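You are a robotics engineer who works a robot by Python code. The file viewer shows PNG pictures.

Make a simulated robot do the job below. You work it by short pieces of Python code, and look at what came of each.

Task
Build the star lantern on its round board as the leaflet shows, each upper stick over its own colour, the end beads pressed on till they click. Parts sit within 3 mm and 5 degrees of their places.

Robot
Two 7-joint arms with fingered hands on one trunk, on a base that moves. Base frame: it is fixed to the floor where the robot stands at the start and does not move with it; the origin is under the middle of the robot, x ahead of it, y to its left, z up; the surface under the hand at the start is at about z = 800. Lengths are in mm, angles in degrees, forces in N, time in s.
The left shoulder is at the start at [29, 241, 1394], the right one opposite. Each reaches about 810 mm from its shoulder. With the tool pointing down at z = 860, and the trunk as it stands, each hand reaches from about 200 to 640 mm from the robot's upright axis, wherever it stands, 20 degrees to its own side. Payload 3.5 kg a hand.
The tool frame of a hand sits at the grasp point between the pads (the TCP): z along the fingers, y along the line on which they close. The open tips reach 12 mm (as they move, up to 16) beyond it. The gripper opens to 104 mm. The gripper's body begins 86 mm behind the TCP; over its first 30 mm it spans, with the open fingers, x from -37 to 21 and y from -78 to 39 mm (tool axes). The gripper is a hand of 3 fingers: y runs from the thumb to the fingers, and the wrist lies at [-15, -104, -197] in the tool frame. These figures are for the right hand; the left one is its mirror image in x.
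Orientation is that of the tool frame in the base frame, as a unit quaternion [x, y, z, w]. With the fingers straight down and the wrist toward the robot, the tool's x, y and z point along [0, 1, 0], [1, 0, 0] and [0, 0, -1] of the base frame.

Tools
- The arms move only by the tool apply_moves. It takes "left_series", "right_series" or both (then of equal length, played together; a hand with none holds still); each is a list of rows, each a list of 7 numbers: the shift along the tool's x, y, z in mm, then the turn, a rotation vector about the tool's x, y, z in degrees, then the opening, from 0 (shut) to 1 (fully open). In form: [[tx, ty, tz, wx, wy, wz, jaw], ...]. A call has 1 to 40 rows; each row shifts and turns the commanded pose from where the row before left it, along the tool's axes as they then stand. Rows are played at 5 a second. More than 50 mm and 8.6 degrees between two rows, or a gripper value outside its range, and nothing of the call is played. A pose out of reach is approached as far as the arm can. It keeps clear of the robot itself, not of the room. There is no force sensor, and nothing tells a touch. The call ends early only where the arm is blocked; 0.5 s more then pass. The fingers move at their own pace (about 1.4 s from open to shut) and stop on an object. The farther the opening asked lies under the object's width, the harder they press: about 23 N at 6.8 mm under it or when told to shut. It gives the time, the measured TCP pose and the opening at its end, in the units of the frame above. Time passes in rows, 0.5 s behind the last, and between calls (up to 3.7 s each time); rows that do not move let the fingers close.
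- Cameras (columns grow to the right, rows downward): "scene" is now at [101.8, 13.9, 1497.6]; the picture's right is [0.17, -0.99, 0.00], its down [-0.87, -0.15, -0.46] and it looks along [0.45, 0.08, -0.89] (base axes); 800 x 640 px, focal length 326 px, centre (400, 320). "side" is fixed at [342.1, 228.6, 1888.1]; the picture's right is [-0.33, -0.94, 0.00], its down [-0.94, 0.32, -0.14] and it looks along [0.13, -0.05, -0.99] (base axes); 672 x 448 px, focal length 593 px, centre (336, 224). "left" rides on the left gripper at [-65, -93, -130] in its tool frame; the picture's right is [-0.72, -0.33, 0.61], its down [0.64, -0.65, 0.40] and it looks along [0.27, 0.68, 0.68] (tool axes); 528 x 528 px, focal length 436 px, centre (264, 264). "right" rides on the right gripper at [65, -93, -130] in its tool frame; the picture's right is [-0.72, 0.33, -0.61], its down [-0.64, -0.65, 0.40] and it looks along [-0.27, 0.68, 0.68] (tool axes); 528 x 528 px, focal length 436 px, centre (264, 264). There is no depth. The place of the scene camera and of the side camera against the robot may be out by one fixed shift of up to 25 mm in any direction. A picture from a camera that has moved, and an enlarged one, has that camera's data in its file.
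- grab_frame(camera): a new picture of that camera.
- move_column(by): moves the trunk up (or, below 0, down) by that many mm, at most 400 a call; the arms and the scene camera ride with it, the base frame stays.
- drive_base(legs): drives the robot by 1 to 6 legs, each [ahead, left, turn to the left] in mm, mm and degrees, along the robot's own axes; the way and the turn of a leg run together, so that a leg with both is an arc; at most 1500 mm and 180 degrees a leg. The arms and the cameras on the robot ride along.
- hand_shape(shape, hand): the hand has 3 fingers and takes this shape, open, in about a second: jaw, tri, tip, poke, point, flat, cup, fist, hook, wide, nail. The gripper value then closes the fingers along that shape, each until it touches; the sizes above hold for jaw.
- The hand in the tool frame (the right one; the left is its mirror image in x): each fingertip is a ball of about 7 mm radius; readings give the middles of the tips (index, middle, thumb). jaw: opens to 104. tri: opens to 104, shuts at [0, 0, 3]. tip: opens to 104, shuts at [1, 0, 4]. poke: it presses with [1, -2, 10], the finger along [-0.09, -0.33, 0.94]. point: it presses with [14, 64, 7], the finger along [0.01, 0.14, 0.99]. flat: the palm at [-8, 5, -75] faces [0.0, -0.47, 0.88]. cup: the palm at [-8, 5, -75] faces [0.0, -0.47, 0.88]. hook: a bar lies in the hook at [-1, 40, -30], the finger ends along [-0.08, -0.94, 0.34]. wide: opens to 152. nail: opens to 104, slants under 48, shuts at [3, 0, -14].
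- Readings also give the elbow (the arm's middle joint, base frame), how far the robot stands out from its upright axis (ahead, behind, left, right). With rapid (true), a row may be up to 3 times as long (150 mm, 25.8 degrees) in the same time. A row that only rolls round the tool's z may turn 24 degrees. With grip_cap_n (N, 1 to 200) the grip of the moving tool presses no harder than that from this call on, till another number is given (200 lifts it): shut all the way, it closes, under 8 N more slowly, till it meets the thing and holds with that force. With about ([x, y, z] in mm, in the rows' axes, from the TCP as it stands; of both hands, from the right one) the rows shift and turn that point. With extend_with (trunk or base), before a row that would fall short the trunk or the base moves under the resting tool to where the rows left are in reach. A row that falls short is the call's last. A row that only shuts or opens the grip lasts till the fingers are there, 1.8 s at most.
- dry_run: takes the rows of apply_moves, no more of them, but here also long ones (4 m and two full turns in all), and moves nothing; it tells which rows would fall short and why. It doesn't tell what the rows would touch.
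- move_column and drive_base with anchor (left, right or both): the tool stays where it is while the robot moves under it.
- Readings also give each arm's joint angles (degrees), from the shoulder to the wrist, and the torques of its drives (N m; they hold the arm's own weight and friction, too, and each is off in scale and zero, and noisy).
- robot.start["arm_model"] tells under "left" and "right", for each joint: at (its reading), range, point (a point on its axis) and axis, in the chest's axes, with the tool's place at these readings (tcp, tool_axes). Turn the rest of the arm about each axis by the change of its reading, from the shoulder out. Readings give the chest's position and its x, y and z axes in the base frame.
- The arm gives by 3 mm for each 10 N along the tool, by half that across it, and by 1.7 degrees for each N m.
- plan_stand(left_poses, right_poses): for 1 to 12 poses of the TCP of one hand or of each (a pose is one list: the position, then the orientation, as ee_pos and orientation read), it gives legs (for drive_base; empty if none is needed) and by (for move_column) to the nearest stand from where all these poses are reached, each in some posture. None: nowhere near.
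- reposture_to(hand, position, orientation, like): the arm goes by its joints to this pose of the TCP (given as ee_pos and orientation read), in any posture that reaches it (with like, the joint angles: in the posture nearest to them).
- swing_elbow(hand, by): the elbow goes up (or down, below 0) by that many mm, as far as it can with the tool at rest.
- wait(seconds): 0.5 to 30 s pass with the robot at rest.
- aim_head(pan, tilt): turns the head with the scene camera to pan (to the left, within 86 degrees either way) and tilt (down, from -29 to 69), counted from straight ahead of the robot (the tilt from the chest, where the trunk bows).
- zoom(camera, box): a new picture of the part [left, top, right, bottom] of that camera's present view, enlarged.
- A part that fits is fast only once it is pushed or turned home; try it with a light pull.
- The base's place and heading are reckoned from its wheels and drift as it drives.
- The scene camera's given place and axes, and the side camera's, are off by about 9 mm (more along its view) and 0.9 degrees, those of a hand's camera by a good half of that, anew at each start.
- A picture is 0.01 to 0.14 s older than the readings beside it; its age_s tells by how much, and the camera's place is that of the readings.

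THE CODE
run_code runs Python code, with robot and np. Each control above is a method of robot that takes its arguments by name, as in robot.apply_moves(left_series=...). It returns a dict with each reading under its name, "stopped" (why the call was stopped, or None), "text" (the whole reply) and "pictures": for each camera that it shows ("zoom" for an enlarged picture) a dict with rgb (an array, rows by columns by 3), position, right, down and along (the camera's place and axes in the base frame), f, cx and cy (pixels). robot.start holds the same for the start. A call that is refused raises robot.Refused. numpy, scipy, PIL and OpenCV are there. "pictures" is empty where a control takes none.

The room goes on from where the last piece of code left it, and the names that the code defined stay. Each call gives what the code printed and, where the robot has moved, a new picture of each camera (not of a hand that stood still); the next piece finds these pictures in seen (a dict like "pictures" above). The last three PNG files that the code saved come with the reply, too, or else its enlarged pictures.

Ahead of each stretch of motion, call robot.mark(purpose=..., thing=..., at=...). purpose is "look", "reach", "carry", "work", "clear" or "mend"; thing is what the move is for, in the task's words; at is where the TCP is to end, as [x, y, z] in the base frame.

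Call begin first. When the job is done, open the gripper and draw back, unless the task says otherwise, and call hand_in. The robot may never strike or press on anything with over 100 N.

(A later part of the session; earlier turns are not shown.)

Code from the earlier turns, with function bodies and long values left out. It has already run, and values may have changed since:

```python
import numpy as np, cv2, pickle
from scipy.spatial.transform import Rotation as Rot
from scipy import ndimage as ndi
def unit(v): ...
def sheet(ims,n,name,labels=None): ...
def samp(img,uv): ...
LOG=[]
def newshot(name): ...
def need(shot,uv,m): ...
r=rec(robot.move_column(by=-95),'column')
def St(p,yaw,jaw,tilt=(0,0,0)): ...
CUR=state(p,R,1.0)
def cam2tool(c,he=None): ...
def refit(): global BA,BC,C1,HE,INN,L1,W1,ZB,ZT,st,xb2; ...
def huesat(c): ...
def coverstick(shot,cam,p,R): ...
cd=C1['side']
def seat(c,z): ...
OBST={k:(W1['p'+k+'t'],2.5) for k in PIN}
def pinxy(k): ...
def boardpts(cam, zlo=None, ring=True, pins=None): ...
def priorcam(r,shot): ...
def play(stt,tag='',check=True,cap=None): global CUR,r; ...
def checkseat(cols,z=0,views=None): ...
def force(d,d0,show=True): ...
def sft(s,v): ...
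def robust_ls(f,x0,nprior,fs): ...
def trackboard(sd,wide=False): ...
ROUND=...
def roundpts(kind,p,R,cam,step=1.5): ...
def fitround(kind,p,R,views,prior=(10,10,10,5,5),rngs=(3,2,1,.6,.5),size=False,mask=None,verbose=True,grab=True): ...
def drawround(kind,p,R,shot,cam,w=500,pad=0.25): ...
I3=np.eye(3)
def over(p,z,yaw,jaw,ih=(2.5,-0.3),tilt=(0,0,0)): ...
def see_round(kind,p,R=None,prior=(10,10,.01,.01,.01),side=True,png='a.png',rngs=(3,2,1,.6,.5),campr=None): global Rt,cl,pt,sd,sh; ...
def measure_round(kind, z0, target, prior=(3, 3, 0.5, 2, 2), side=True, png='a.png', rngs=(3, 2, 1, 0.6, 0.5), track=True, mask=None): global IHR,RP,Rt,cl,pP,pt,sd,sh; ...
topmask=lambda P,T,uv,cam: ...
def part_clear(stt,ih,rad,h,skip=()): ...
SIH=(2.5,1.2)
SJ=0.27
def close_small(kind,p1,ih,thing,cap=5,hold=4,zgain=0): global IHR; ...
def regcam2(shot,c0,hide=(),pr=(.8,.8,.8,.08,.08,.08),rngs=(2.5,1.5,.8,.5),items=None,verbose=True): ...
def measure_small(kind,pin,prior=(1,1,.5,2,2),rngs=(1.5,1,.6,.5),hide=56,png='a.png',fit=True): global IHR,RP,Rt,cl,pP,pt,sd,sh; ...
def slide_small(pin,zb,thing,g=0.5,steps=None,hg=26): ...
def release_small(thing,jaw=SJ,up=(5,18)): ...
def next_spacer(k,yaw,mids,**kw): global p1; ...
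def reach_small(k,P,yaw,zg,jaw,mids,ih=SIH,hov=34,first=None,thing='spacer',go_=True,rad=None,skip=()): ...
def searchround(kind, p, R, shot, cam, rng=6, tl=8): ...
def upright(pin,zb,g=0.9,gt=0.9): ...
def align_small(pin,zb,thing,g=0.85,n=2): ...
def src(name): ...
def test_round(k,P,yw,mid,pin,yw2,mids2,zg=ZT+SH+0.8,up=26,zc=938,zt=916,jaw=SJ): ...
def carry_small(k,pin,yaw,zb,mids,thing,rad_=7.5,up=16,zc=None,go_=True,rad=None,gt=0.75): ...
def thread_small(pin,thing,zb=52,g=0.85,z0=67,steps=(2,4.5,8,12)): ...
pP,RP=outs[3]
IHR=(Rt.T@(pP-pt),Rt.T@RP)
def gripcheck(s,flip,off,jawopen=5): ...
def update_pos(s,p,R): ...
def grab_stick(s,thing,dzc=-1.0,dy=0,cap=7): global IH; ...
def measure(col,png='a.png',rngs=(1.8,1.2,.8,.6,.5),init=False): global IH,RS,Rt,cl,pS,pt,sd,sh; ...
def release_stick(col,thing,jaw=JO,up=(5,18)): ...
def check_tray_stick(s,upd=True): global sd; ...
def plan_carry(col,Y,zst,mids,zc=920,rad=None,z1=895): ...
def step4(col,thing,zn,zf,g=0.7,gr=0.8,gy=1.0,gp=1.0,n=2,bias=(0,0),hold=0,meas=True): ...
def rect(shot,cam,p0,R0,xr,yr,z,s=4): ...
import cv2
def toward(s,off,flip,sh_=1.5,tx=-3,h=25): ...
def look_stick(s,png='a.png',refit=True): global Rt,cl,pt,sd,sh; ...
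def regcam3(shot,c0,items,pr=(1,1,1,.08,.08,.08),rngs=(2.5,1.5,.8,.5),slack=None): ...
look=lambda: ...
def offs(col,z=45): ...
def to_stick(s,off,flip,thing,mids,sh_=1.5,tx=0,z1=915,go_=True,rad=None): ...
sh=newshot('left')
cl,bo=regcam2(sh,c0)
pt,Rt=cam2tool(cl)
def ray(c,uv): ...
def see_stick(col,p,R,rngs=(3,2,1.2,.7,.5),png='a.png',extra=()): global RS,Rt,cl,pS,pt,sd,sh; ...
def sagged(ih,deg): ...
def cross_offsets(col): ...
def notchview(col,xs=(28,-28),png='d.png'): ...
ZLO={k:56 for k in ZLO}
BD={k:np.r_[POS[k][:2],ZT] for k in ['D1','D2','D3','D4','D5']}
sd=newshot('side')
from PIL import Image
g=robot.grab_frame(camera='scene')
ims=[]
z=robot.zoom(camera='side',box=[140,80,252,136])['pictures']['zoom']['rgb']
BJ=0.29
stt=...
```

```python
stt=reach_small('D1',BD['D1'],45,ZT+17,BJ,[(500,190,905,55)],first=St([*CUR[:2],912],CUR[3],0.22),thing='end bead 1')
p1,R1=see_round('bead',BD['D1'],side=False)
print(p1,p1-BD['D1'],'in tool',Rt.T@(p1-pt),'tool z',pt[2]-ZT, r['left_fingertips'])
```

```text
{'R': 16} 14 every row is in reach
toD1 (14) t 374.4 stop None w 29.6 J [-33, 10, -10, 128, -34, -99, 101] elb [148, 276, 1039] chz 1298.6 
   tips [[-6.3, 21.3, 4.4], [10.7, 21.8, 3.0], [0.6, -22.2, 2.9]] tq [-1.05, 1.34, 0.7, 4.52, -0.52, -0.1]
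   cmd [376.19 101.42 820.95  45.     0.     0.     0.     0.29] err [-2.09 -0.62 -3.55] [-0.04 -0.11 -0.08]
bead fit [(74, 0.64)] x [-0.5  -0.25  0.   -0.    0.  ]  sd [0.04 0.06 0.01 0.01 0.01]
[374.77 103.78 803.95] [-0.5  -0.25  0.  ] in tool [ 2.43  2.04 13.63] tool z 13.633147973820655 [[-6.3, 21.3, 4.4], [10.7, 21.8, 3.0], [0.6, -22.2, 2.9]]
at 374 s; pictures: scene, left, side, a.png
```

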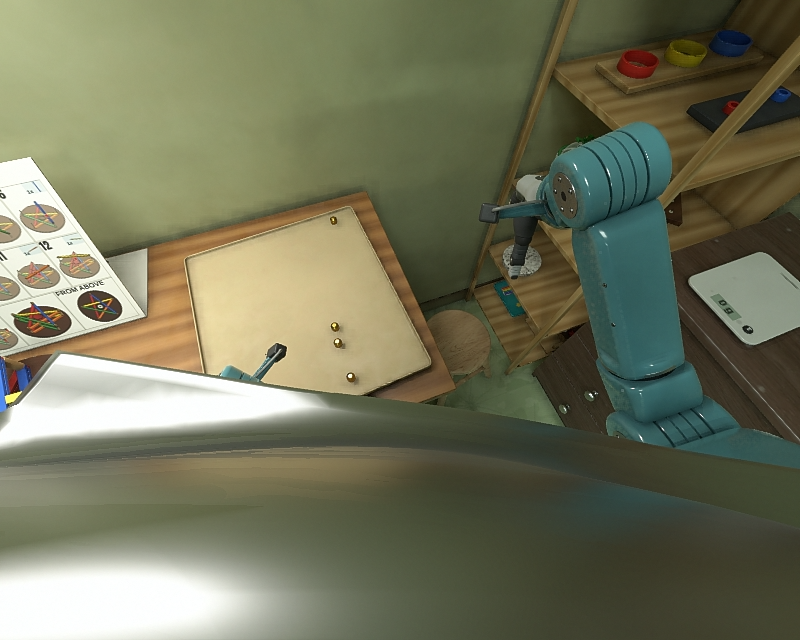

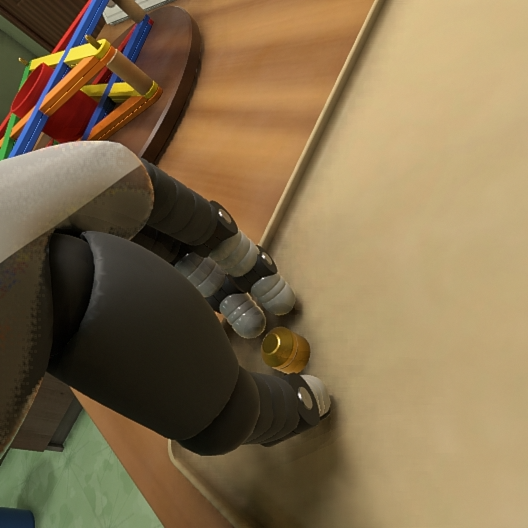

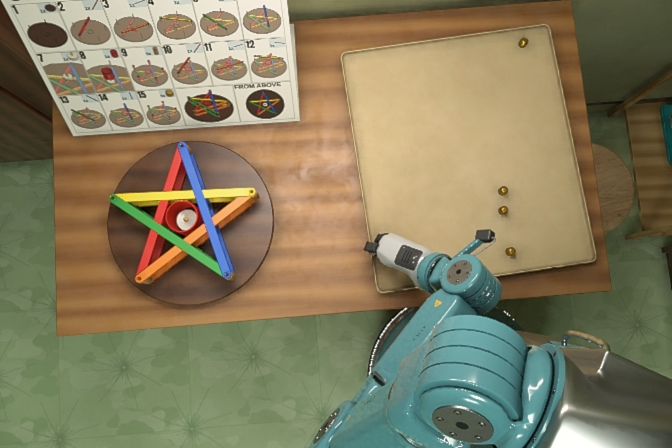

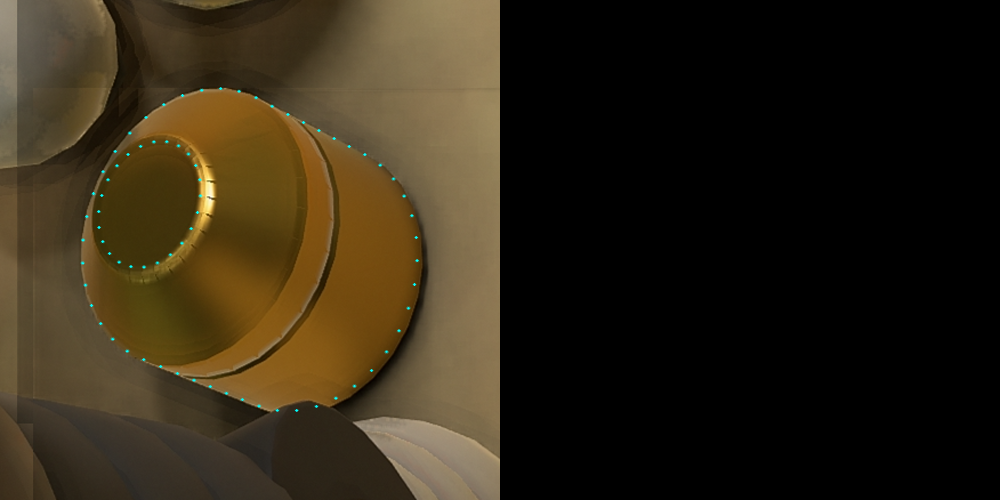

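```python
ROUND['bead']={'prof':[(8,0),(8,11),(4.0,14.9)],'circ':[(3.8,15)]}
p1,R1=fitround('bead',p1,I3,[(sh,cl)],prior=(3,3,.01,.01,.01),rngs=(1,.6,.5))
close_small('bead',p1,np.array([2.5,1.2,12.7]),'end bead 1',cap=6,hold=4,zgain=1.0)
force(LOG[-1],LOG[-2]); print(r['left_fingertips'])
```

```text
bead fit [(72, 0.7)] x [ 0.01  0.12  0.   -0.    0.  ]  sd [0.04 0.06 0.01 0.01 0.01]
close (5) t 376.5 stop None w 7.7 J [-33, 10, -10, 128, -34, -98, 101] elb [149, 273, 1042] chz 1298.6 
   tips [[-4.8, 4.6, 4.3], [11.4, 12.1, 3.4], [0.3, -12.4, 3.0]] tq [-1.45, 0.94, 0.48, 4.39, -0.63, -0.06]
   cmd [376.83 102.08 820.02  45.     0.     0.     0.     0.  ] err [-0.23 -0.48 -3.02] [ 0.    0.   -0.08]
bead fit [(37, 0.69)] x [-0.43  0.47 -0.03  0.13 13.54]  sd [0.1  0.27 0.29 0.8  0.76]
moved [-2.18  0.49  0.17] in hand [ 5.9  -0.82 13.02] axis in hand [-9.65  9.36]
force on hand [-0.14 -0.08  0.09] sd [0.69 0.5  1.21] res [-0.41 -0.44 -0.27 -0.11 -0.09  0.04  0.02]
[[-4.8, 4.6, 4.3], [11.4, 12.1, 3.4], [0.3, -12.4, 3.0]]
at 376 s; pictures: scene, left, side, a.png
```

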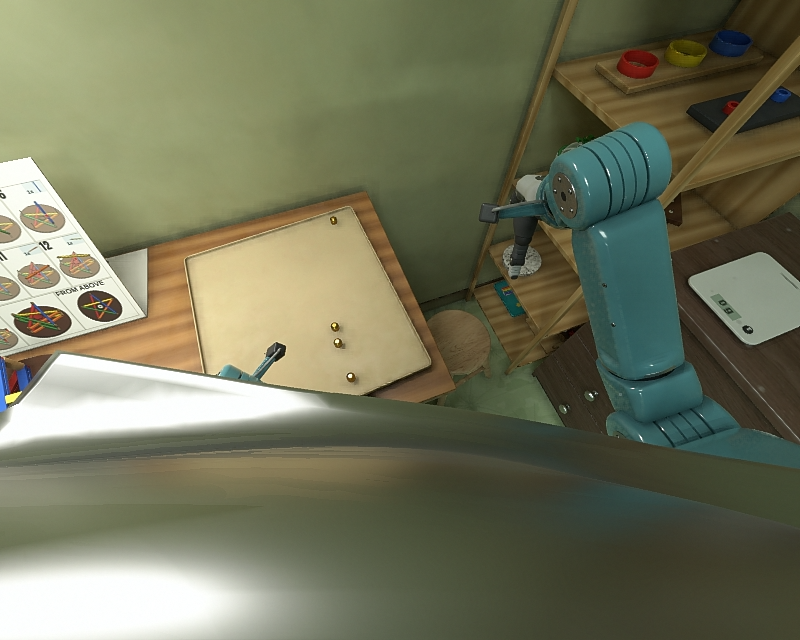

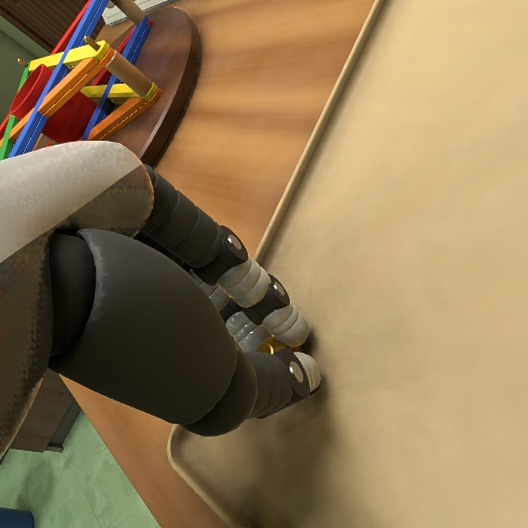

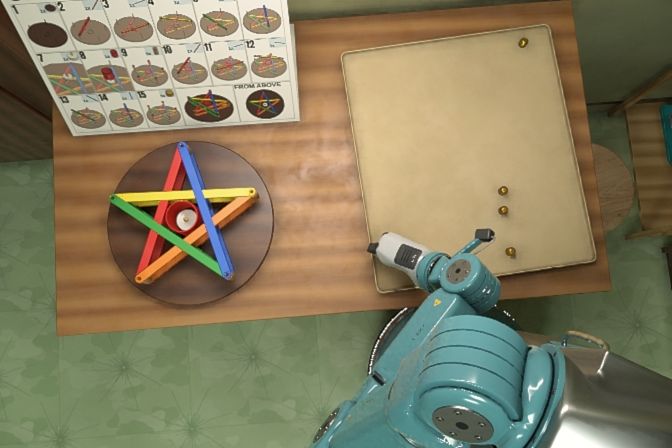

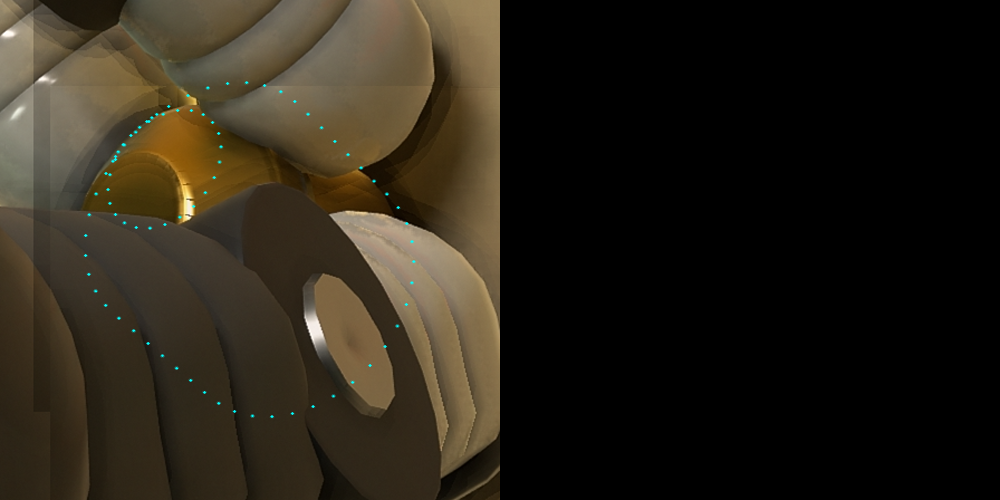

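```python
tips=np.array(r['left_fingertips'])
from scipy.optimize import least_squares
s=least_squares(lambda x:np.linalg.norm(tips[:,:2]-x[:2],axis=1)-x[2],[7,0,14]); print('circle through tips',s.x)
g=pt+Rt@[s.x[0],s.x[1],0]; g[2]=ZT
p2,R2=fitround('bead',g,I3,[(sh,cl)],prior=(2,2,.01,.01,.01),rngs=(1.2,.8,.5))
print(p2,Rt.T@(p2-pt))
sheet([drawround('bead',g,I3,sh,cl),drawround('bead',p2,R2,sh,cl)],2,'a.png')
for L in LOG:
    if L.get('tag','').startswith('close') or 'close' in str(L.get('tag','')): print(L.get('tag'),L['left_width'],L['left_fingertips'])
print(LOG[-1].keys())
```

```text
circle through tips [ 7.6  -0.94 13.59]
bead fit [(20, 1.02)] x [ 0.91 -0.73 -0.    0.    0.  ]  sd [0.08 0.13 0.01 0.01 0.01]
[372.2  104.79 803.95] [ 6.46 -0.82 13.2 ]
close (4) 4.9 [[-5.5, 11.8, 4.5], [11.3, 10.9, 4.7], [-1.1, -13.1, 4.4]]
close (5) 6.1 [[-5.9, 9.9, 4.9], [12.1, 10.7, 4.1], [-0.6, -15.3, 4.1]]
close (5) 7.7 [[-6.3, 9.1, 4.3], [11.1, 10.3, 3.2], [-0.1, -12.2, 3.2]]
close (3) 2.3 [[-6.0, 5.0, 3.6], [10.8, 8.5, 4.9], [-0.8, -11.8, 3.3]]
close (4) 5.6 [[-6.1, 8.9, 3.6], [12.8, 8.8, 4.9], [-0.5, -11.2, 2.8]]
close (4) 4.7 [[-5.6, 7.6, 4.2], [11.1, 11.2, 4.1], [0.3, -11.0, 2.7]]
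close (3) 5.5 [[-6.5, 4.9, 2.7], [10.9, 10.5, 3.5], [-0.9, -10.1, 2.1]]
close (4) 12.3 [[-6.1, 10.4, 4.2], [11.7, 12.0, 4.1], [-0.4, -13.9, 1.8]]
close (4) 14.0 [[-6.3, 12.7, 4.3], [11.0, 13.0, 3.7], [-0.5, -12.1, 2.0]]
close (4) 15.9 [[-5.9, 13.6, 2.9], [11.2, 13.5, 2.9], [-1.0, -10.8, 1.6]]
close (4) 14.9 [[-5.7, 11.5, 2.4], [10.5, 12.6, 3.5], [-1.9, -14.6, 1.7]]
close (4) 11.6 [[-5.6, 12.2, 3.7], [10.7, 11.9, 3.0], [0.0, -12.4, 1.9]]
close (4) 13.9 [[-6.6, 12.0, 3.9], [11.3, 11.5, 2.8], [-0.8, -12.7, 2.9]]
close (5) 7.7 [[-4.8, 4.6, 4.3], [11.4, 12.1, 3.4], [0.3, -12.4, 3.0]]
dict_keys(['stopped', 'time', 'left_ee_pos', 'left_orientation', 'left_width', 'left_shape', 'left_fingertips', 'left_joint angles', 'left_joint torques', 'left_elbow', 'right_ee_pos', 'right_orientation', 'right_width', 'right_shape', 'right_fingertips', 'right_joint angles', 'right_joint torques', 'right_elbow', "left joints allow a turn about the tool's z of", 'trunk travel left (down, up)', 'robot x, y, heading', 'stands out', 'chest position', 'chest axes', 'head pan, tilt', 'tag', 'cmd'])
at 376 s; pictures: a.png
```

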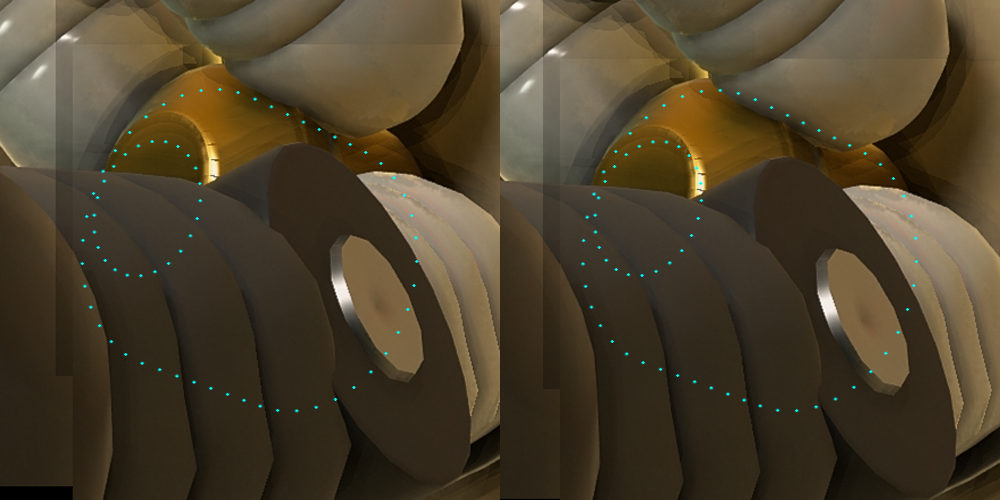

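```python
BIH=np.array([1.6,0.3,12.5])
e=np.array([5.8,-0.4,13.2])-BIH; a=CUR.copy(); a[7]=0.25; tg=sft(a,Rt@(e*[0.85,0.85,1]))
robot.mark(purpose="mend",thing='end bead 1',at=list(tg[:3])); play([a,(a+tg)/2,tg],'recentre',check=False)
g=p2+Rt@[-0.7,0.4,0]
p1,R1=see_round('bead',g,side=False)
print(p1,'in tool',Rt.T@(p1-pt),'tool z',pt[2]-ZT, r['left_fingertips']); force(LOG[-1],LOG[-3])
```

```text
recentre (3) t 378.6 stop None w 25.6 J [-33, 13, -12, 128, -33, -100, 104] elb [156, 284, 1048] chz 1299.3 
   tips [[-5.9, 19.8, 4.5], [11.2, 20.0, 4.1], [-0.4, -20.4, 2.6]] tq [-1.97, 1.15, 0.9, 4.5, -0.51, -0.17]
   cmd [373.88 104.18 819.32  45.     0.     0.     0.     0.25] err [ 0.02 -1.28 -1.92] [-0.15 -0.06 -0.08]
bead fit [(66, 0.6)] x [ 0.4   2.08  0.   -0.   -0.  ]  sd [0.04 0.06 0.01 0.01 0.01]
[373.38 106.65 803.95] in tool [ 3.58  1.71 12.75] tool z 12.751716935472928 [[-5.9, 19.8, 4.5], [11.2, 20.0, 4.1], [-0.4, -20.4, 2.6]]
force on hand [ 0.38 -0.5   0.02] sd [0.68 0.5  1.22] res [-0.62 -0.18  0.2   0.13 -0.01  0.07 -0.01]
at 379 s; pictures: scene, left, side, a.png
```

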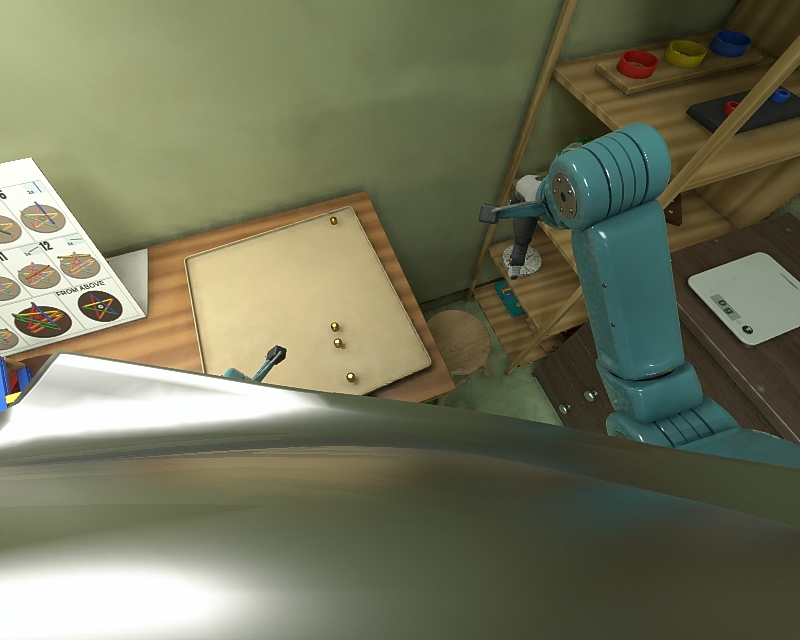

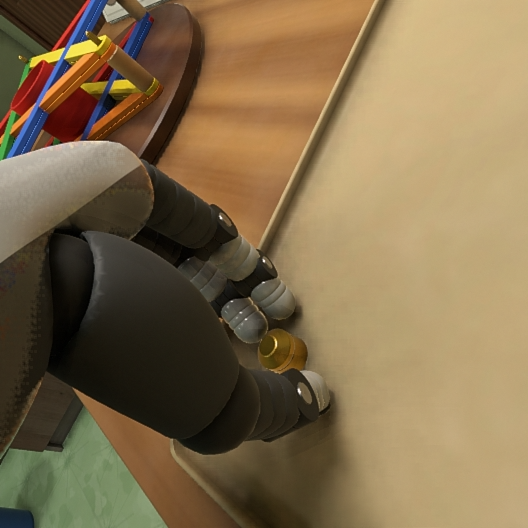

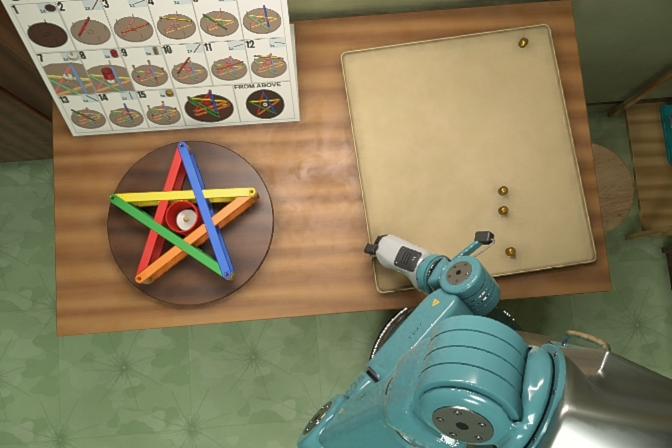

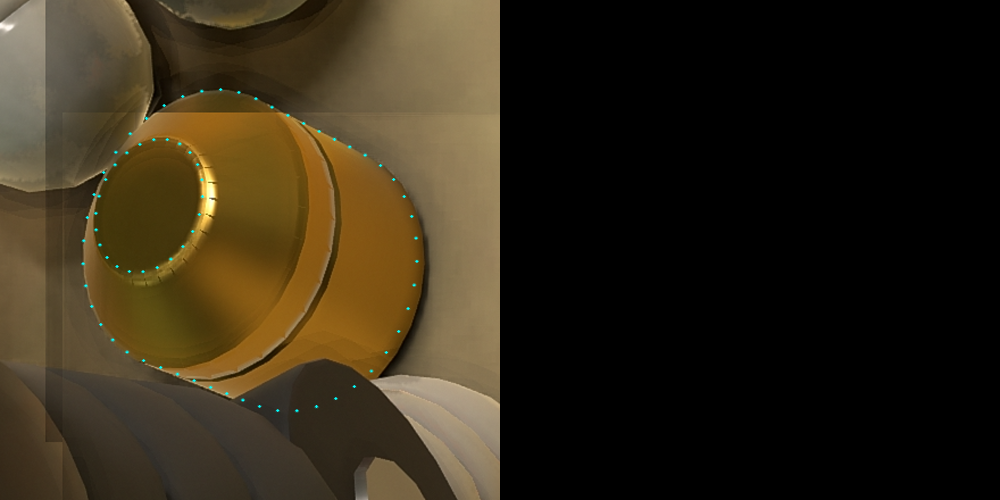

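```python
BIH=np.array([1.5,1.1,12.6])
def centre_close(p1,thing,cap=6,g=1.0,tol=1.0,purpose="reach"):
    global IHR
    d=Rt.T@(p1-pt); e=(d-BIH)
    if abs(e[0])>tol*0.7 or abs(e[1])>1.8 or e[2]>0.9:
        tg=sft(CUR,Rt@(e*g)); tg[7]=0.24; robot.mark(purpose=purpose,thing=thing,at=list(tg[:3])); play([tg],'centre',check=False)
        p1,_=see_round('bead',p1,side=False,rngs=(2,1,.6,.5)); d=Rt.T@(p1-pt); e=d-BIH; print('in tool',d); force(LOG[-1],LOG[-2])
        if abs(e[0])>tol or abs(e[1])>2.2 or e[2]>1.1: print('NOT CLOSED'); return p1
    c=CUR.copy(); c[7]=0; robot.mark(purpose=purpose,thing=thing,at=list(c[:3])); play([c]*3,'close',check=False,cap=cap)
    p2,R2=see_round('bead',p1,side=False,prior=(1.5,1.5,.3,1,1),rngs=(2,1.2,.7,.5)); IHR=(Rt.T@(p2-pt),Rt.T@R2); print('moved',p2-p1,'in hand',IHR[0],'axis in hand',np.degrees(IHR[1][:2,2]))
    return p2
p1=centre_close(p1,'end bead 1',purpose='mend')
```

```text
centre (1) t 379.2 stop None w 25.6 J [-33, 13, -12, 128, -32, -100, 104] elb [156, 287, 1045] chz 1299.3 
   tips [[-5.9, 19.8, 4.5], [11.2, 20.0, 4.1], [-1.6, -21.4, 3.6]] tq [-2.86, 0.84, 0.2, 3.65, -0.42, -0.48]
   cmd [372.84 106.08 819.17  45.     0.     0.     0.     0.24] err [-0.74 -2.38 -2.07] [-0.04 -0.11 -0.08]
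bead fit [(63, 0.74)] x [-1.35  0.13  0.   -0.   -0.  ]  sd [0.04 0.06 0.01 0.01 0.01]
in tool [ 2.44  1.55 12.76]
force on hand [ 0.86 -1.07  1.2 ] sd [0.68 0.49 1.22] res [-0.08 -0.21 -0.6  -0.22 -0.09 -0.03  0.06]
close (3) t 380.3 stop None w 5.2 J [-33, 13, -12, 128, -32, -100, 104] elb [156, 288, 1045] chz 1299.3 
   tips [[-5.8, 10.0, 5.0], [10.8, 6.0, 3.4], [-0.8, -17.2, 3.9]] tq [-2.53, 1.48, 0.71, 3.0, -0.4, -0.15]
   cmd [372.84 106.08 819.17  45.     0.     0.     0.     0.  ] err [-0.84 -1.68 -1.07] [ 0.17 -0.19 -0.08]
bead fit [(24, 0.56)] x [-0.86 -1.94 -0.07  0.02 -0.52]  sd [0.09 0.28 0.29 0.78 0.54]
moved [-0.8  -1.93 -0.07] in hand [ 1.25  0.1  13.18] axis in hand [ 0.16 -0.57]
at 380 s; pictures: scene, left, side, a.png
```

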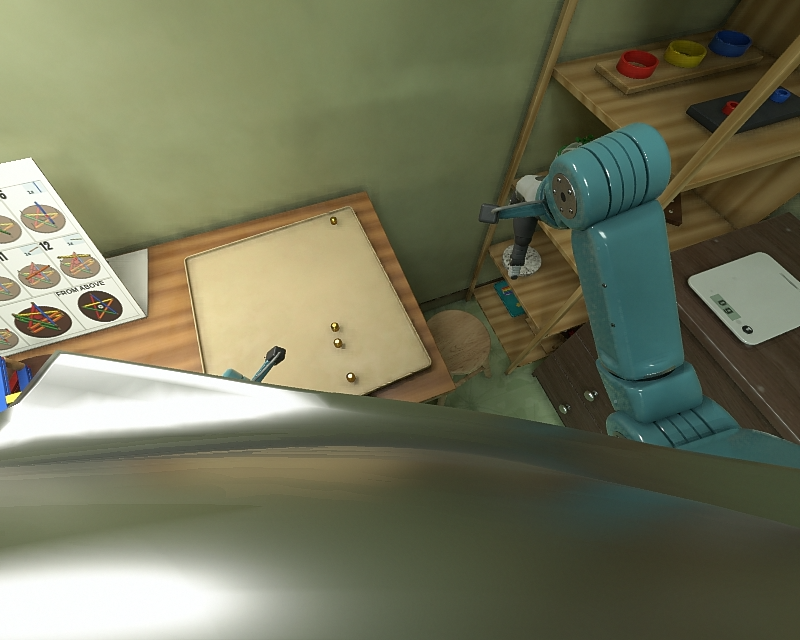

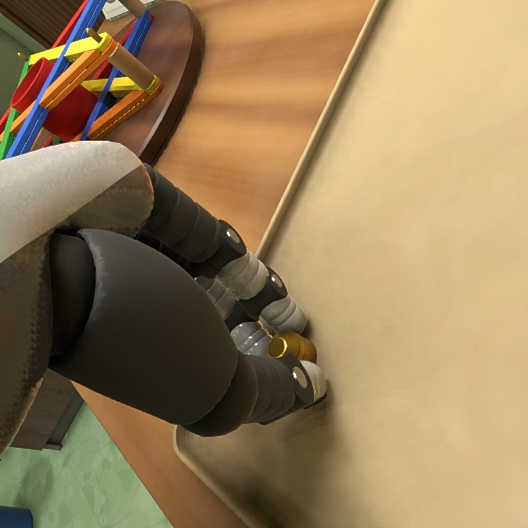

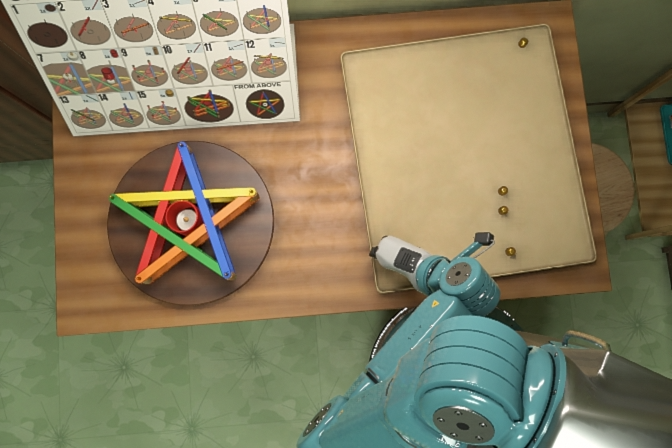

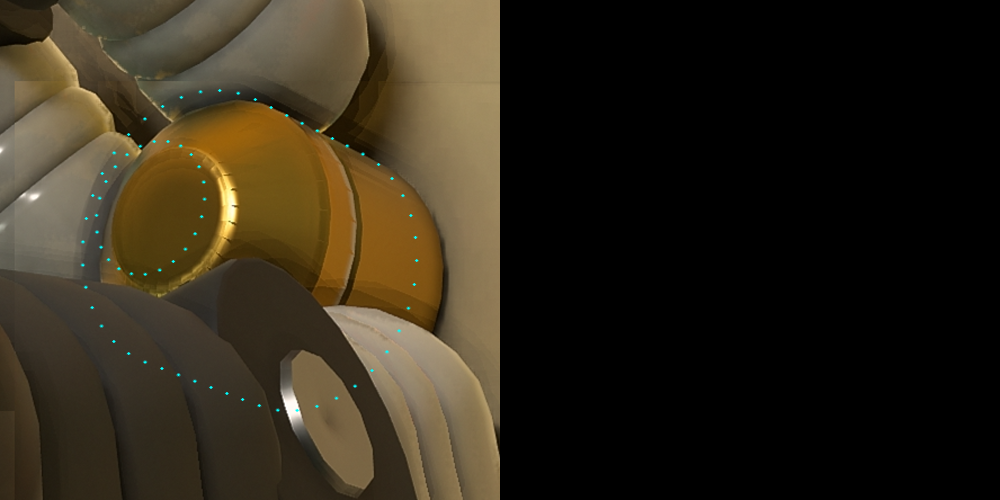

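```python
def beadpts(p,R,cam,gz=8.6):
    P,N,T=roundpts('bead',p,R,cam,step=1.0)
    a=np.linspace(0,2*np.pi,60,endpoint=False); q=np.stack([8*np.cos(a),8*np.sin(a),gz+0*a],1); u=cam.proj(p+q@R.T); d=unit(np.roll(u,-1,0)-np.roll(u,1,0)); n=np.stack([d[:,1],-d[:,0]],1)
    vis=((q*[1,1,0]/8)@R.T*unit(cam.pos-p)).sum(1)>0.25
    return np.r_[P,q[vis]],np.r_[N,n[vis]],np.r_[T,np.full(vis.sum(),2)]
def beadscore(shot,cam,p):
    c=cam.proj(p+[0,0,7.5]); shot.fill(robot,(c[0]-330,c[1]-300,c[0]+330,c[1]+300)); l,t=int(c[0]-400),int(c[1]-400)
    raw=shot.img[t:t+800,l:l+800].astype(np.float32); im=np.sqrt(raw+4); sm=ndi.gaussian_filter(raw,(1.5,1.5,0)); h,s,v=huesat(sm); cls=((h>20)&(h<62)&(s>0.58)&(v>0.05)).astype(np.float32)
    G={sg:(ndi.gaussian_filter(im,(sg,sg,0),order=(0,1,0)),ndi.gaussian_filter(im,(sg,sg,0),order=(1,0,0))) for sg in (1.5,)}
    return dict(l=l,t=t,cls=cls,gx=G[1.5][0],gy=G[1.5][1],raw=raw,s=s,v=v)
S_=beadscore(sh,cl,p1)
g=p1+Rt@[-0.4,-1.1,0]; P,N,T=beadpts(g,I3,cl); uv=cl.proj(g+P)-[S_['l'],S_['t']]
a=S_['raw'].astype(np.uint8).copy(); b=np.repeat((S_['cls']*200).astype(np.uint8)[...,None],3,2).copy()
for im in (a,b):
    for u in uv: cv2.circle(im,(int(round(u[0])),int(round(u[1]))),1,(0,255,255),-1)
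sheet([cv2.resize(x[200:600,200:600],(800,800)) for x in (a,b)],2,'a.png')
```

```text
at 380 s; pictures: a.png
```

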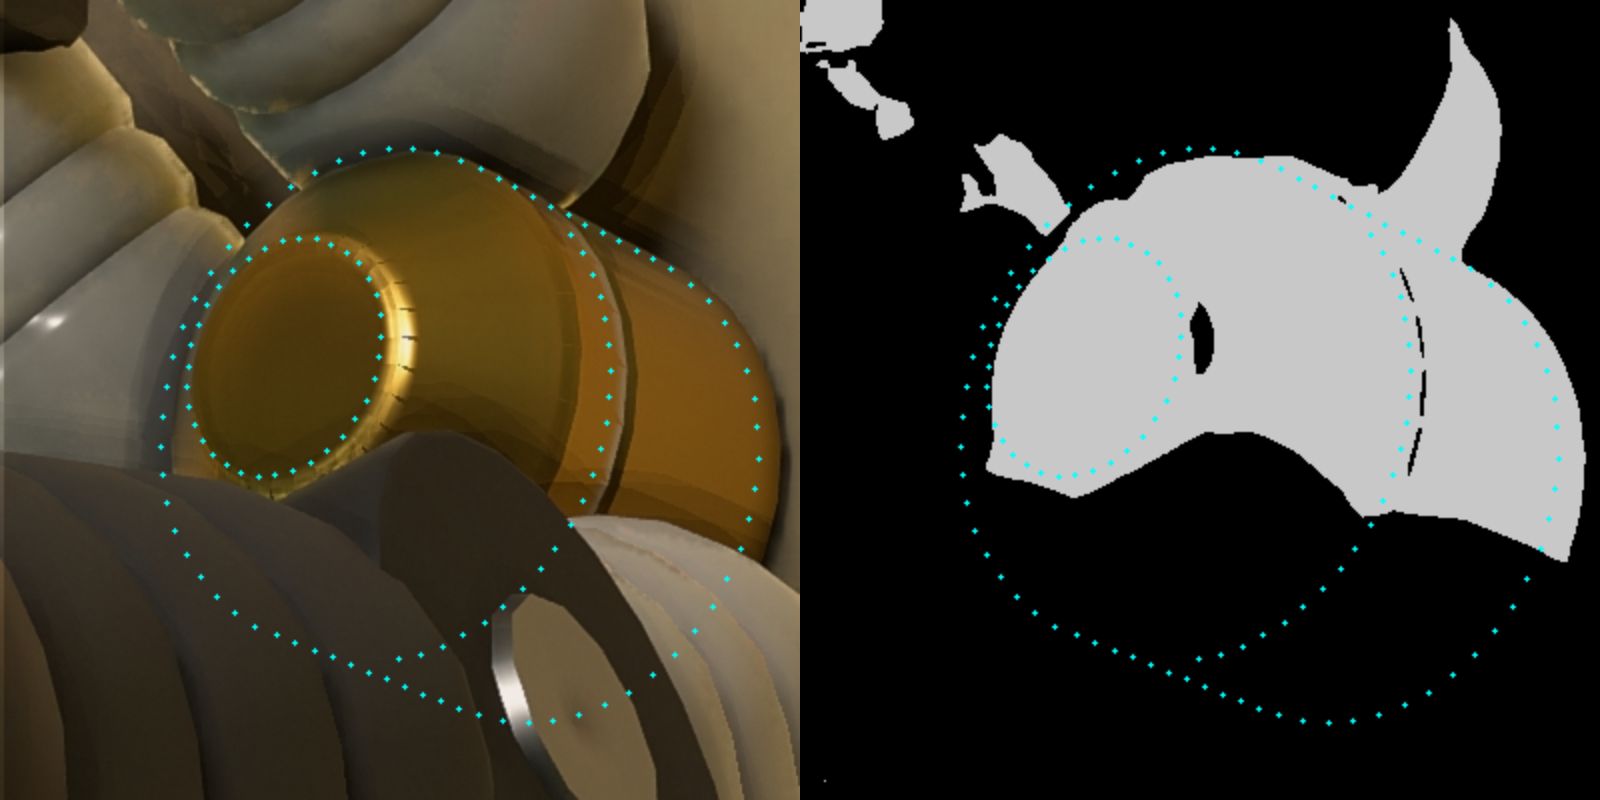

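```python
BSH=dict(h=15.3,hc=11.3,gz=8.75,rt=3.8)
def setbead():
    ROUND['bead']={'prof':[(7.8,0),(8,0.3),(8,BSH['hc']),(BSH['rt']+0.5,BSH['h']-0.25),(BSH['rt'],BSH['h'])],'circ':[(BSH['rt'],BSH['h'])]}
setbead()
def beadobs(p,R,shot,cam,rng,inhand):
    P,nv,T=beadpts(p,R,cam,BSH['gz']); Pw=p+P@R.T; uv=cam.proj(Pw); px=cam.f/((Pw-cam.pos)@cam.R[:,2])
    ok=np.ones(len(P),bool)
    if inhand: ok&=~((T==0)&(nv[:,1]>0.3))
    ok&=~((T==1)&(nv[:,0]<-0.2))
    P,nv,T,uv,px=P[ok],nv[ok],T[ok],uv[ok],px[ok]
    ts=np.arange(-rng-0.6,rng+0.601,0.04); K=15; c=samp(shot.img,uv[:,None]+nv[:,None]*ts[None,:,None]*px[:,None,None])
    c=ndi.gaussian_filter1d(c,max(0.8/px.mean()/0.04,1.5),axis=1,mode='nearest'); h,s,v=huesat(c); cl_=(h>20)&(h<62)&(s>0.5)&(v>0.05)
    gd=np.gradient(np.sqrt(c+4),axis=1); g=np.linalg.norm(gd,axis=2)[:,K:-K]; gs=gd.sum(2)[:,K:-K]; ins,out=cl_[:,:-2*K],cl_[:,2*K:]
    al=np.where(T[:,None]==0,ins,np.where(T[:,None]==2,ins&out&(gs<0),ins&(gs>0)))
    g=g*al; tt=ts[K:-K]; j=(g*np.exp(-0.5*(tt/rng)**2)).argmax(1); gm=g[np.arange(len(j)),j]; te=np.zeros(len(j))
    for k in range(len(j)):
        lo,hi=max(j[k]-5,0),j[k]+6; w=np.maximum(g[k,lo:hi]-0.5*gm[k],0); te[k]=(w*tt[lo:hi]).sum()/max(w.sum(),1e-12)
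    good=(gm>0.05)&(j>0)&(j<len(tt)-1)
    return P[good],(uv+nv*(te*px)[:,None])[good],nv[good],((0.08+0.08*(T==1))*px)[good],T[good]
def fitbead(p,R,shot,cam,prior=(1.5,1.5,.3,2,2),rngs=(1.2,.8,.5,.35,.3),inhand=True,search=2.4,verbose=True):
    p0,R0=np.array(p,float),R.copy(); pr=np.array(prior,float); c=cam.proj(p0+R0@[0,0,7.5]); need(shot,c,245)
    def pose_(x):
        R=R0@Rot.from_rotvec([x[3],x[4],0],degrees=True).as_matrix(); return p0+x[:3]+(R0-R)@[0,0,9.],R
    x=np.zeros(5)
    if search:
        l,t=int(c[0]-300),int(c[1]-300); raw=shot.img[t:t+600,l:l+600].astype(np.float32); im=np.sqrt(raw+4); gx=ndi.gaussian_filter(im,(2,2,0),order=(0,1,0)); gy=ndi.gaussian_filter(im,(2,2,0),order=(1,0,0))
        h,s,v=huesat(ndi.gaussian_filter(raw,(2,2,0))); cls=(h>20)&(h<62)&(s>0.5)&(v>0.05)
        P,N,T=beadpts(p0,R0,cam,BSH['gz']); k=~((T==0)&(N[:,1]>0.3)) if inhand else T>=0; P,N,T=P[k],N[k],T[k]
        g=np.arange(-search,search+.01,.2); D=np.array([[a,b,0] for a in g for b in g]); U=np.clip(cam.proj((p0+P@R0.T)[None]+D[:,None])-[l,t],12,587); i,j=U[...,1].astype(int),U[...,0].astype(int); Ui=U-N*7
        sc=(np.minimum(np.linalg.norm(gx[i,j]*N[:,:1]+gy[i,j]*N[:,1:],axis=2),0.25)*cls[Ui[...,1].astype(int),Ui[...,0].astype(int)]).mean(1)-0.001*np.linalg.norm(D,axis=1); x[:3]=D[sc.argmax()]; rngs=rngs[1:]
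    for rng in rngs:
        P,uv,nv,sg,T=beadobs(*pose_(x),shot,cam,rng,inhand)
        def f(y):
            p,R=pose_(y); return np.r_[((cam.proj(p+P@R.T)-uv)*nv).sum(1)/sg/1.5,y/pr]
        s=robust_ls(f,x,5,max(.7,rng*1.4)); x=s.x
    res=f(x)[:-5]
    if verbose: print('bead fit',[(int((T==t).sum()),round(float(np.median(res[T==t])),2)) for t in (0,1,2) if (T==t).any()],'mad',round(float(np.median(np.abs(res))),2),'x',x.round(2),'sd',np.sqrt(np.diag(np.linalg.inv(s.jac.T@s.jac))).round(2))
    return pose_(x)
def drawbead(p,R,shot,cam,w=600,hw=190):
    P,_,_=beadpts(p,R,cam,BSH['gz']); return cv2.resize(shot.crop(cam.proj(p+R@[0,0,7.5]),hw,w/2/hw,cam.proj(p+P@R.T)),(w,w))
pa,Ra=fitbead(p1,I3,sh,cl,prior=(3,3,.05,.05,.05)); pb,Rb=fitbead(p1,I3,sh,cl,prior=(3,3,.3,4,4))
print(Rt.T@(pa-pt),Rt.T@(pb-pt))
sheet([drawbead(pa,Ra,sh,cl,800),drawbead(pb,Rb,sh,cl,800)],2,'a.png')
```

```text
bead fit [(38, 0.08), (8, -0.43), (12, 0.09)] mad 0.34 x [-0.65 -2.27 -0.    0.    0.  ] sd [0.04 0.05 0.05 0.05 0.05]
bead fit [(38, 0.02), (9, -0.23), (12, 0.03)] mad 0.31 x [-0.62 -2.25 -0.01  0.1   0.52] sd [0.07 0.21 0.27 0.48 0.5 ]
[ 0.11 -1.97 13.2 ] [ 0.17 -1.98 13.2 ]
at 380 s; pictures: a.png
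```

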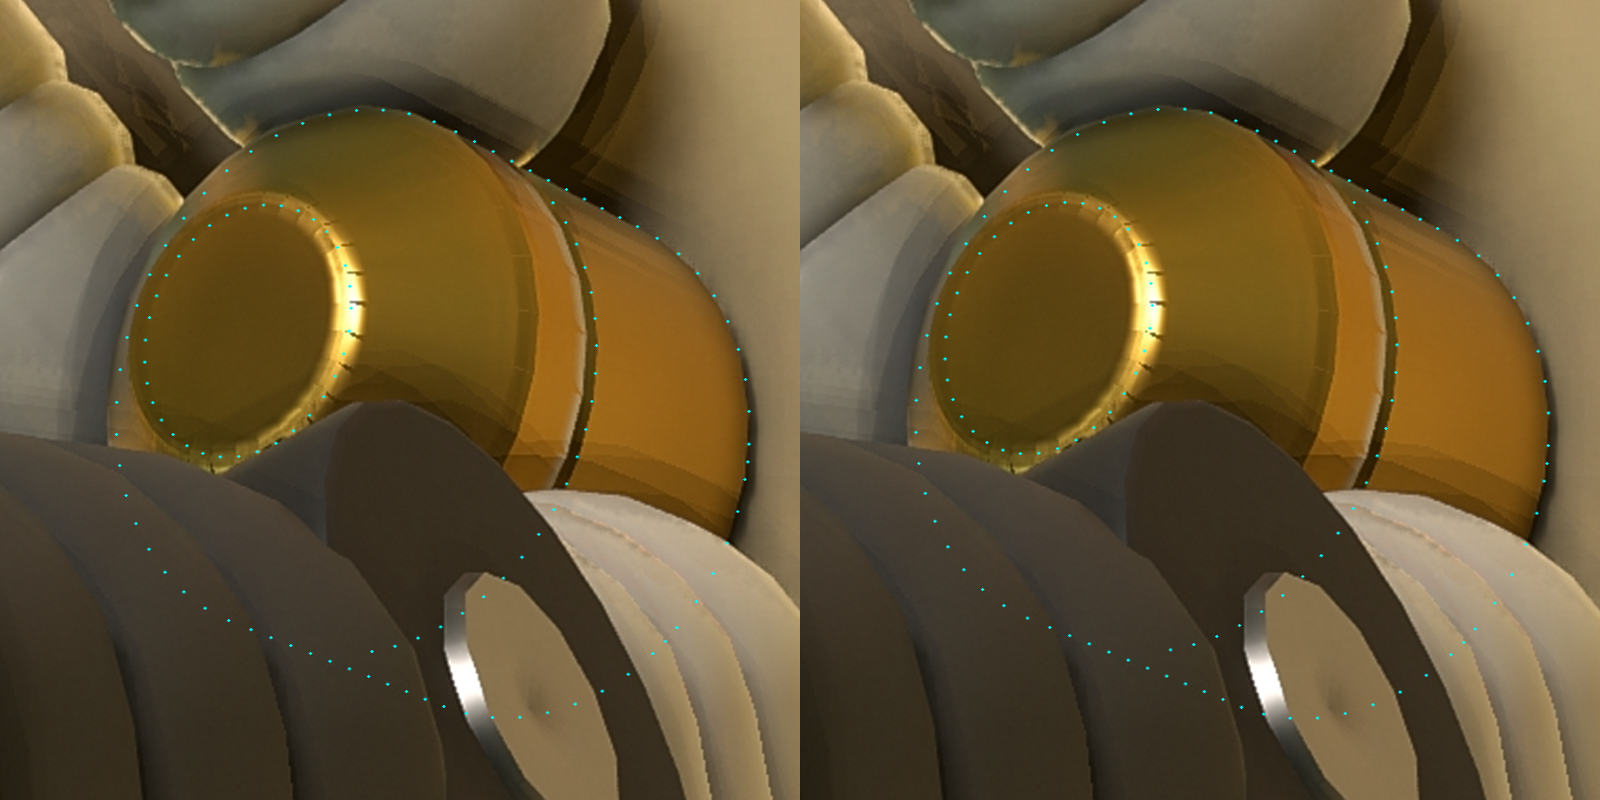

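```python
BSH.update(h=16,hc=11.5,gz=8.8); setbead()
pa,Ra=fitbead(pa,I3,sh,cl,prior=(3,3,.05,.05,.05),search=0); IHR=(Rt.T@(pa-pt),Rt.T@Ra); print(IHR[0],np.degrees(IHR[1][:2,2]))
def measure_bead(pin,prior=(1,1,.3,2,2),hide=56,png='a.png',search=1.6,track=True):
    global sh,sd,cl,pt,Rt,IHR,pP,RP
    if track: sd=newshot('side'); trackboard(sd)
    sh=newshot('left'); c0=priorcam(r,sh); cl,bo=regcam2(sh,c0,{**{k:55 for k in BEADED},pin:hide}); pt,Rt=cam2tool(cl); pP,RP=pt+Rt@IHR[0],Rt@IHR[1]
    pP,RP=fitbead(pP,RP,sh,cl,prior=prior,search=search); IHR=(Rt.T@(pP-pt),Rt.T@RP)
    print('in hand',IHR[0],'tool-cmd',pt-CUR[:3],'| bottom err',pP[:2]-pinxy(pin),'z',round(pP[2]-ZB,2),'axis',np.degrees(RP[:2,2]))
    P,_,_=boardpts(cl,ZLO,False,[pin]); c=cl.proj(pP); need(sh,c+[120,60],250)
    sheet([drawbead(pP,RP,sh,cl,700),cv2.resize(sh.crop(c,450,700/900,cl.proj(P)),(700,700))],2,png)
BEADED=[]
stt=carry_small('D1','T',47,70.5,[(480,175,900,46)],'end bead 1',rad_=8,up=22,go_=False); print(np.round(stt))
```

```text
bead fit [(51, 0.1), (4, -0.08), (12, -0.07)] mad 0.76 x [-0.03 -0.05 -0.    0.    0.  ] sd [0.03 0.06 0.05 0.05 0.05]
[ 0.1  -2.03 13.2 ] [-0.21 -0.19]
part clear {'T': 4, 'R': 20}
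clear {'T': 5, 'R': 23}
15 every row is in reach [678.21 391.28 898.55  47.     0.15  -0.16  -0.     0.  ]
[[373. 106. 825.  45.   0.   0.   0.   0.]
 [376. 108. 841.  45.   0.  -0.  -0.   0.]
 [397. 122. 855.  45.   0.  -0.  -0.   0.]
 [428. 142. 872.  46.   0.  -0.  -0.   0.]
 [459. 164. 886.  46.   0.  -0.  -0.   0.]
 [489. 189. 896.  46.   0.  -0.  -0.   0.]
 [518. 216. 901.  46.   0.  -0.  -0.   0.]
 [545. 246. 903.  46.   0.  -0.  -0.   0.]
 [572. 276. 904.  46.   0.  -0.  -0.   0.]
 [599. 305. 906.  47.   0.  -0.  -0.   0.]
 [627. 335. 907.  47.   0.  -0.  -0.   0.]
 [653. 363. 908.  47.   0.  -0.  -0.   0.]
 [671. 383. 909.  47.   0.  -0.  -0.   0.]
 [678. 391. 902.  47.   0.  -0.  -0.   0.]
 [678. 391. 899.  47.   0.  -0.  -0.   0.]]
at 380 s; pictures: scene, side, 7702_zoom.png
```

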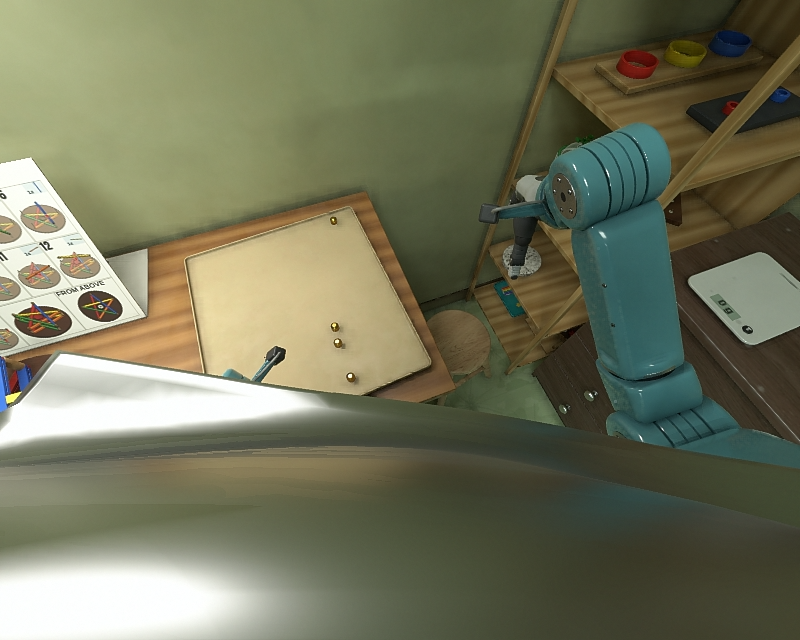

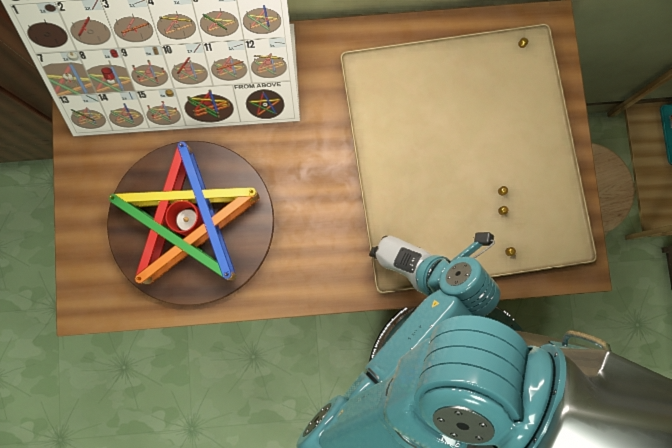

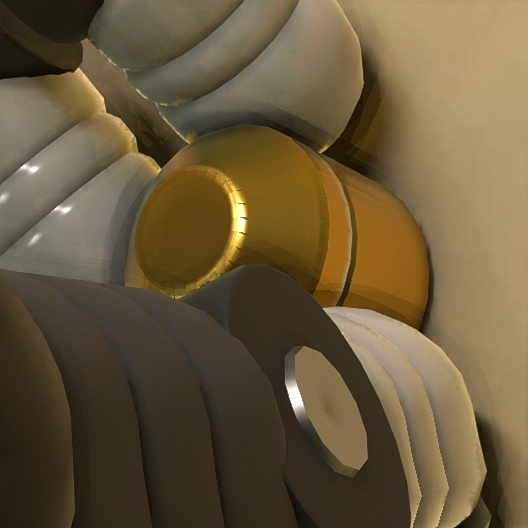

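```python
BSH.update(h=16,hc=11.1,gz=8.8); setbead()
stt=carry_small('D1','T',47,70.5,[(480,175,900,46)],'end bead 1',rad_=8,up=22)
measure_bead('T')
```

```text
part clear {'T': 4, 'R': 20}
clear {'T': 5, 'R': 23}
15 every row is in reach [678.21 391.28 898.55  47.     0.15  -0.16  -0.     0.  ]
carryD1 (15) t 383.6 stop None w 6.4 J [-29, 46, 43, 84, 22, -69, 65] elb [319, 359, 1121] chz 1298.6 
   tips [[-5.7, 10.5, 4.3], [10.3, 7.2, 3.2], [-1.4, -14.7, 2.5]] tq [0.01, 7.53, 5.12, 3.05, -0.58, 0.56]
   cmd [678.21 391.28 898.55  47.     0.15  -0.16  -0.     0.  ] err [ 0.09  1.12 -3.95] [ 0.09 -0.18 -0.08]
board still 34 35 [0.03 0.07]
reg2 [-0.71  0.47  1.21 -0.   -0.03  0.01] [(8, 0.47), (48, 0.23), (27, 0.43), (6, 0.43), (60, 0.52), (77, 0.23), (77, 0.53), (49, 0.4), (75, 0.44)] sd [0.27 0.28 0.26]
bead fit [(47, 0.04), (6, -1.03), (8, -0.01)] mad 0.3 x [1.18 2.53 0.04 1.06 0.43] sd [0.07 0.22 0.26 0.59 0.5 ]
in hand [ 1.12  0.7  13.13] tool-cmd [ 0.21  2.14 -4.2 ] | bottom err [1.34 4.77] z 66.35 axis [ 0.4  -0.85]
at 384 s; pictures: scene, left, side, a.png
```

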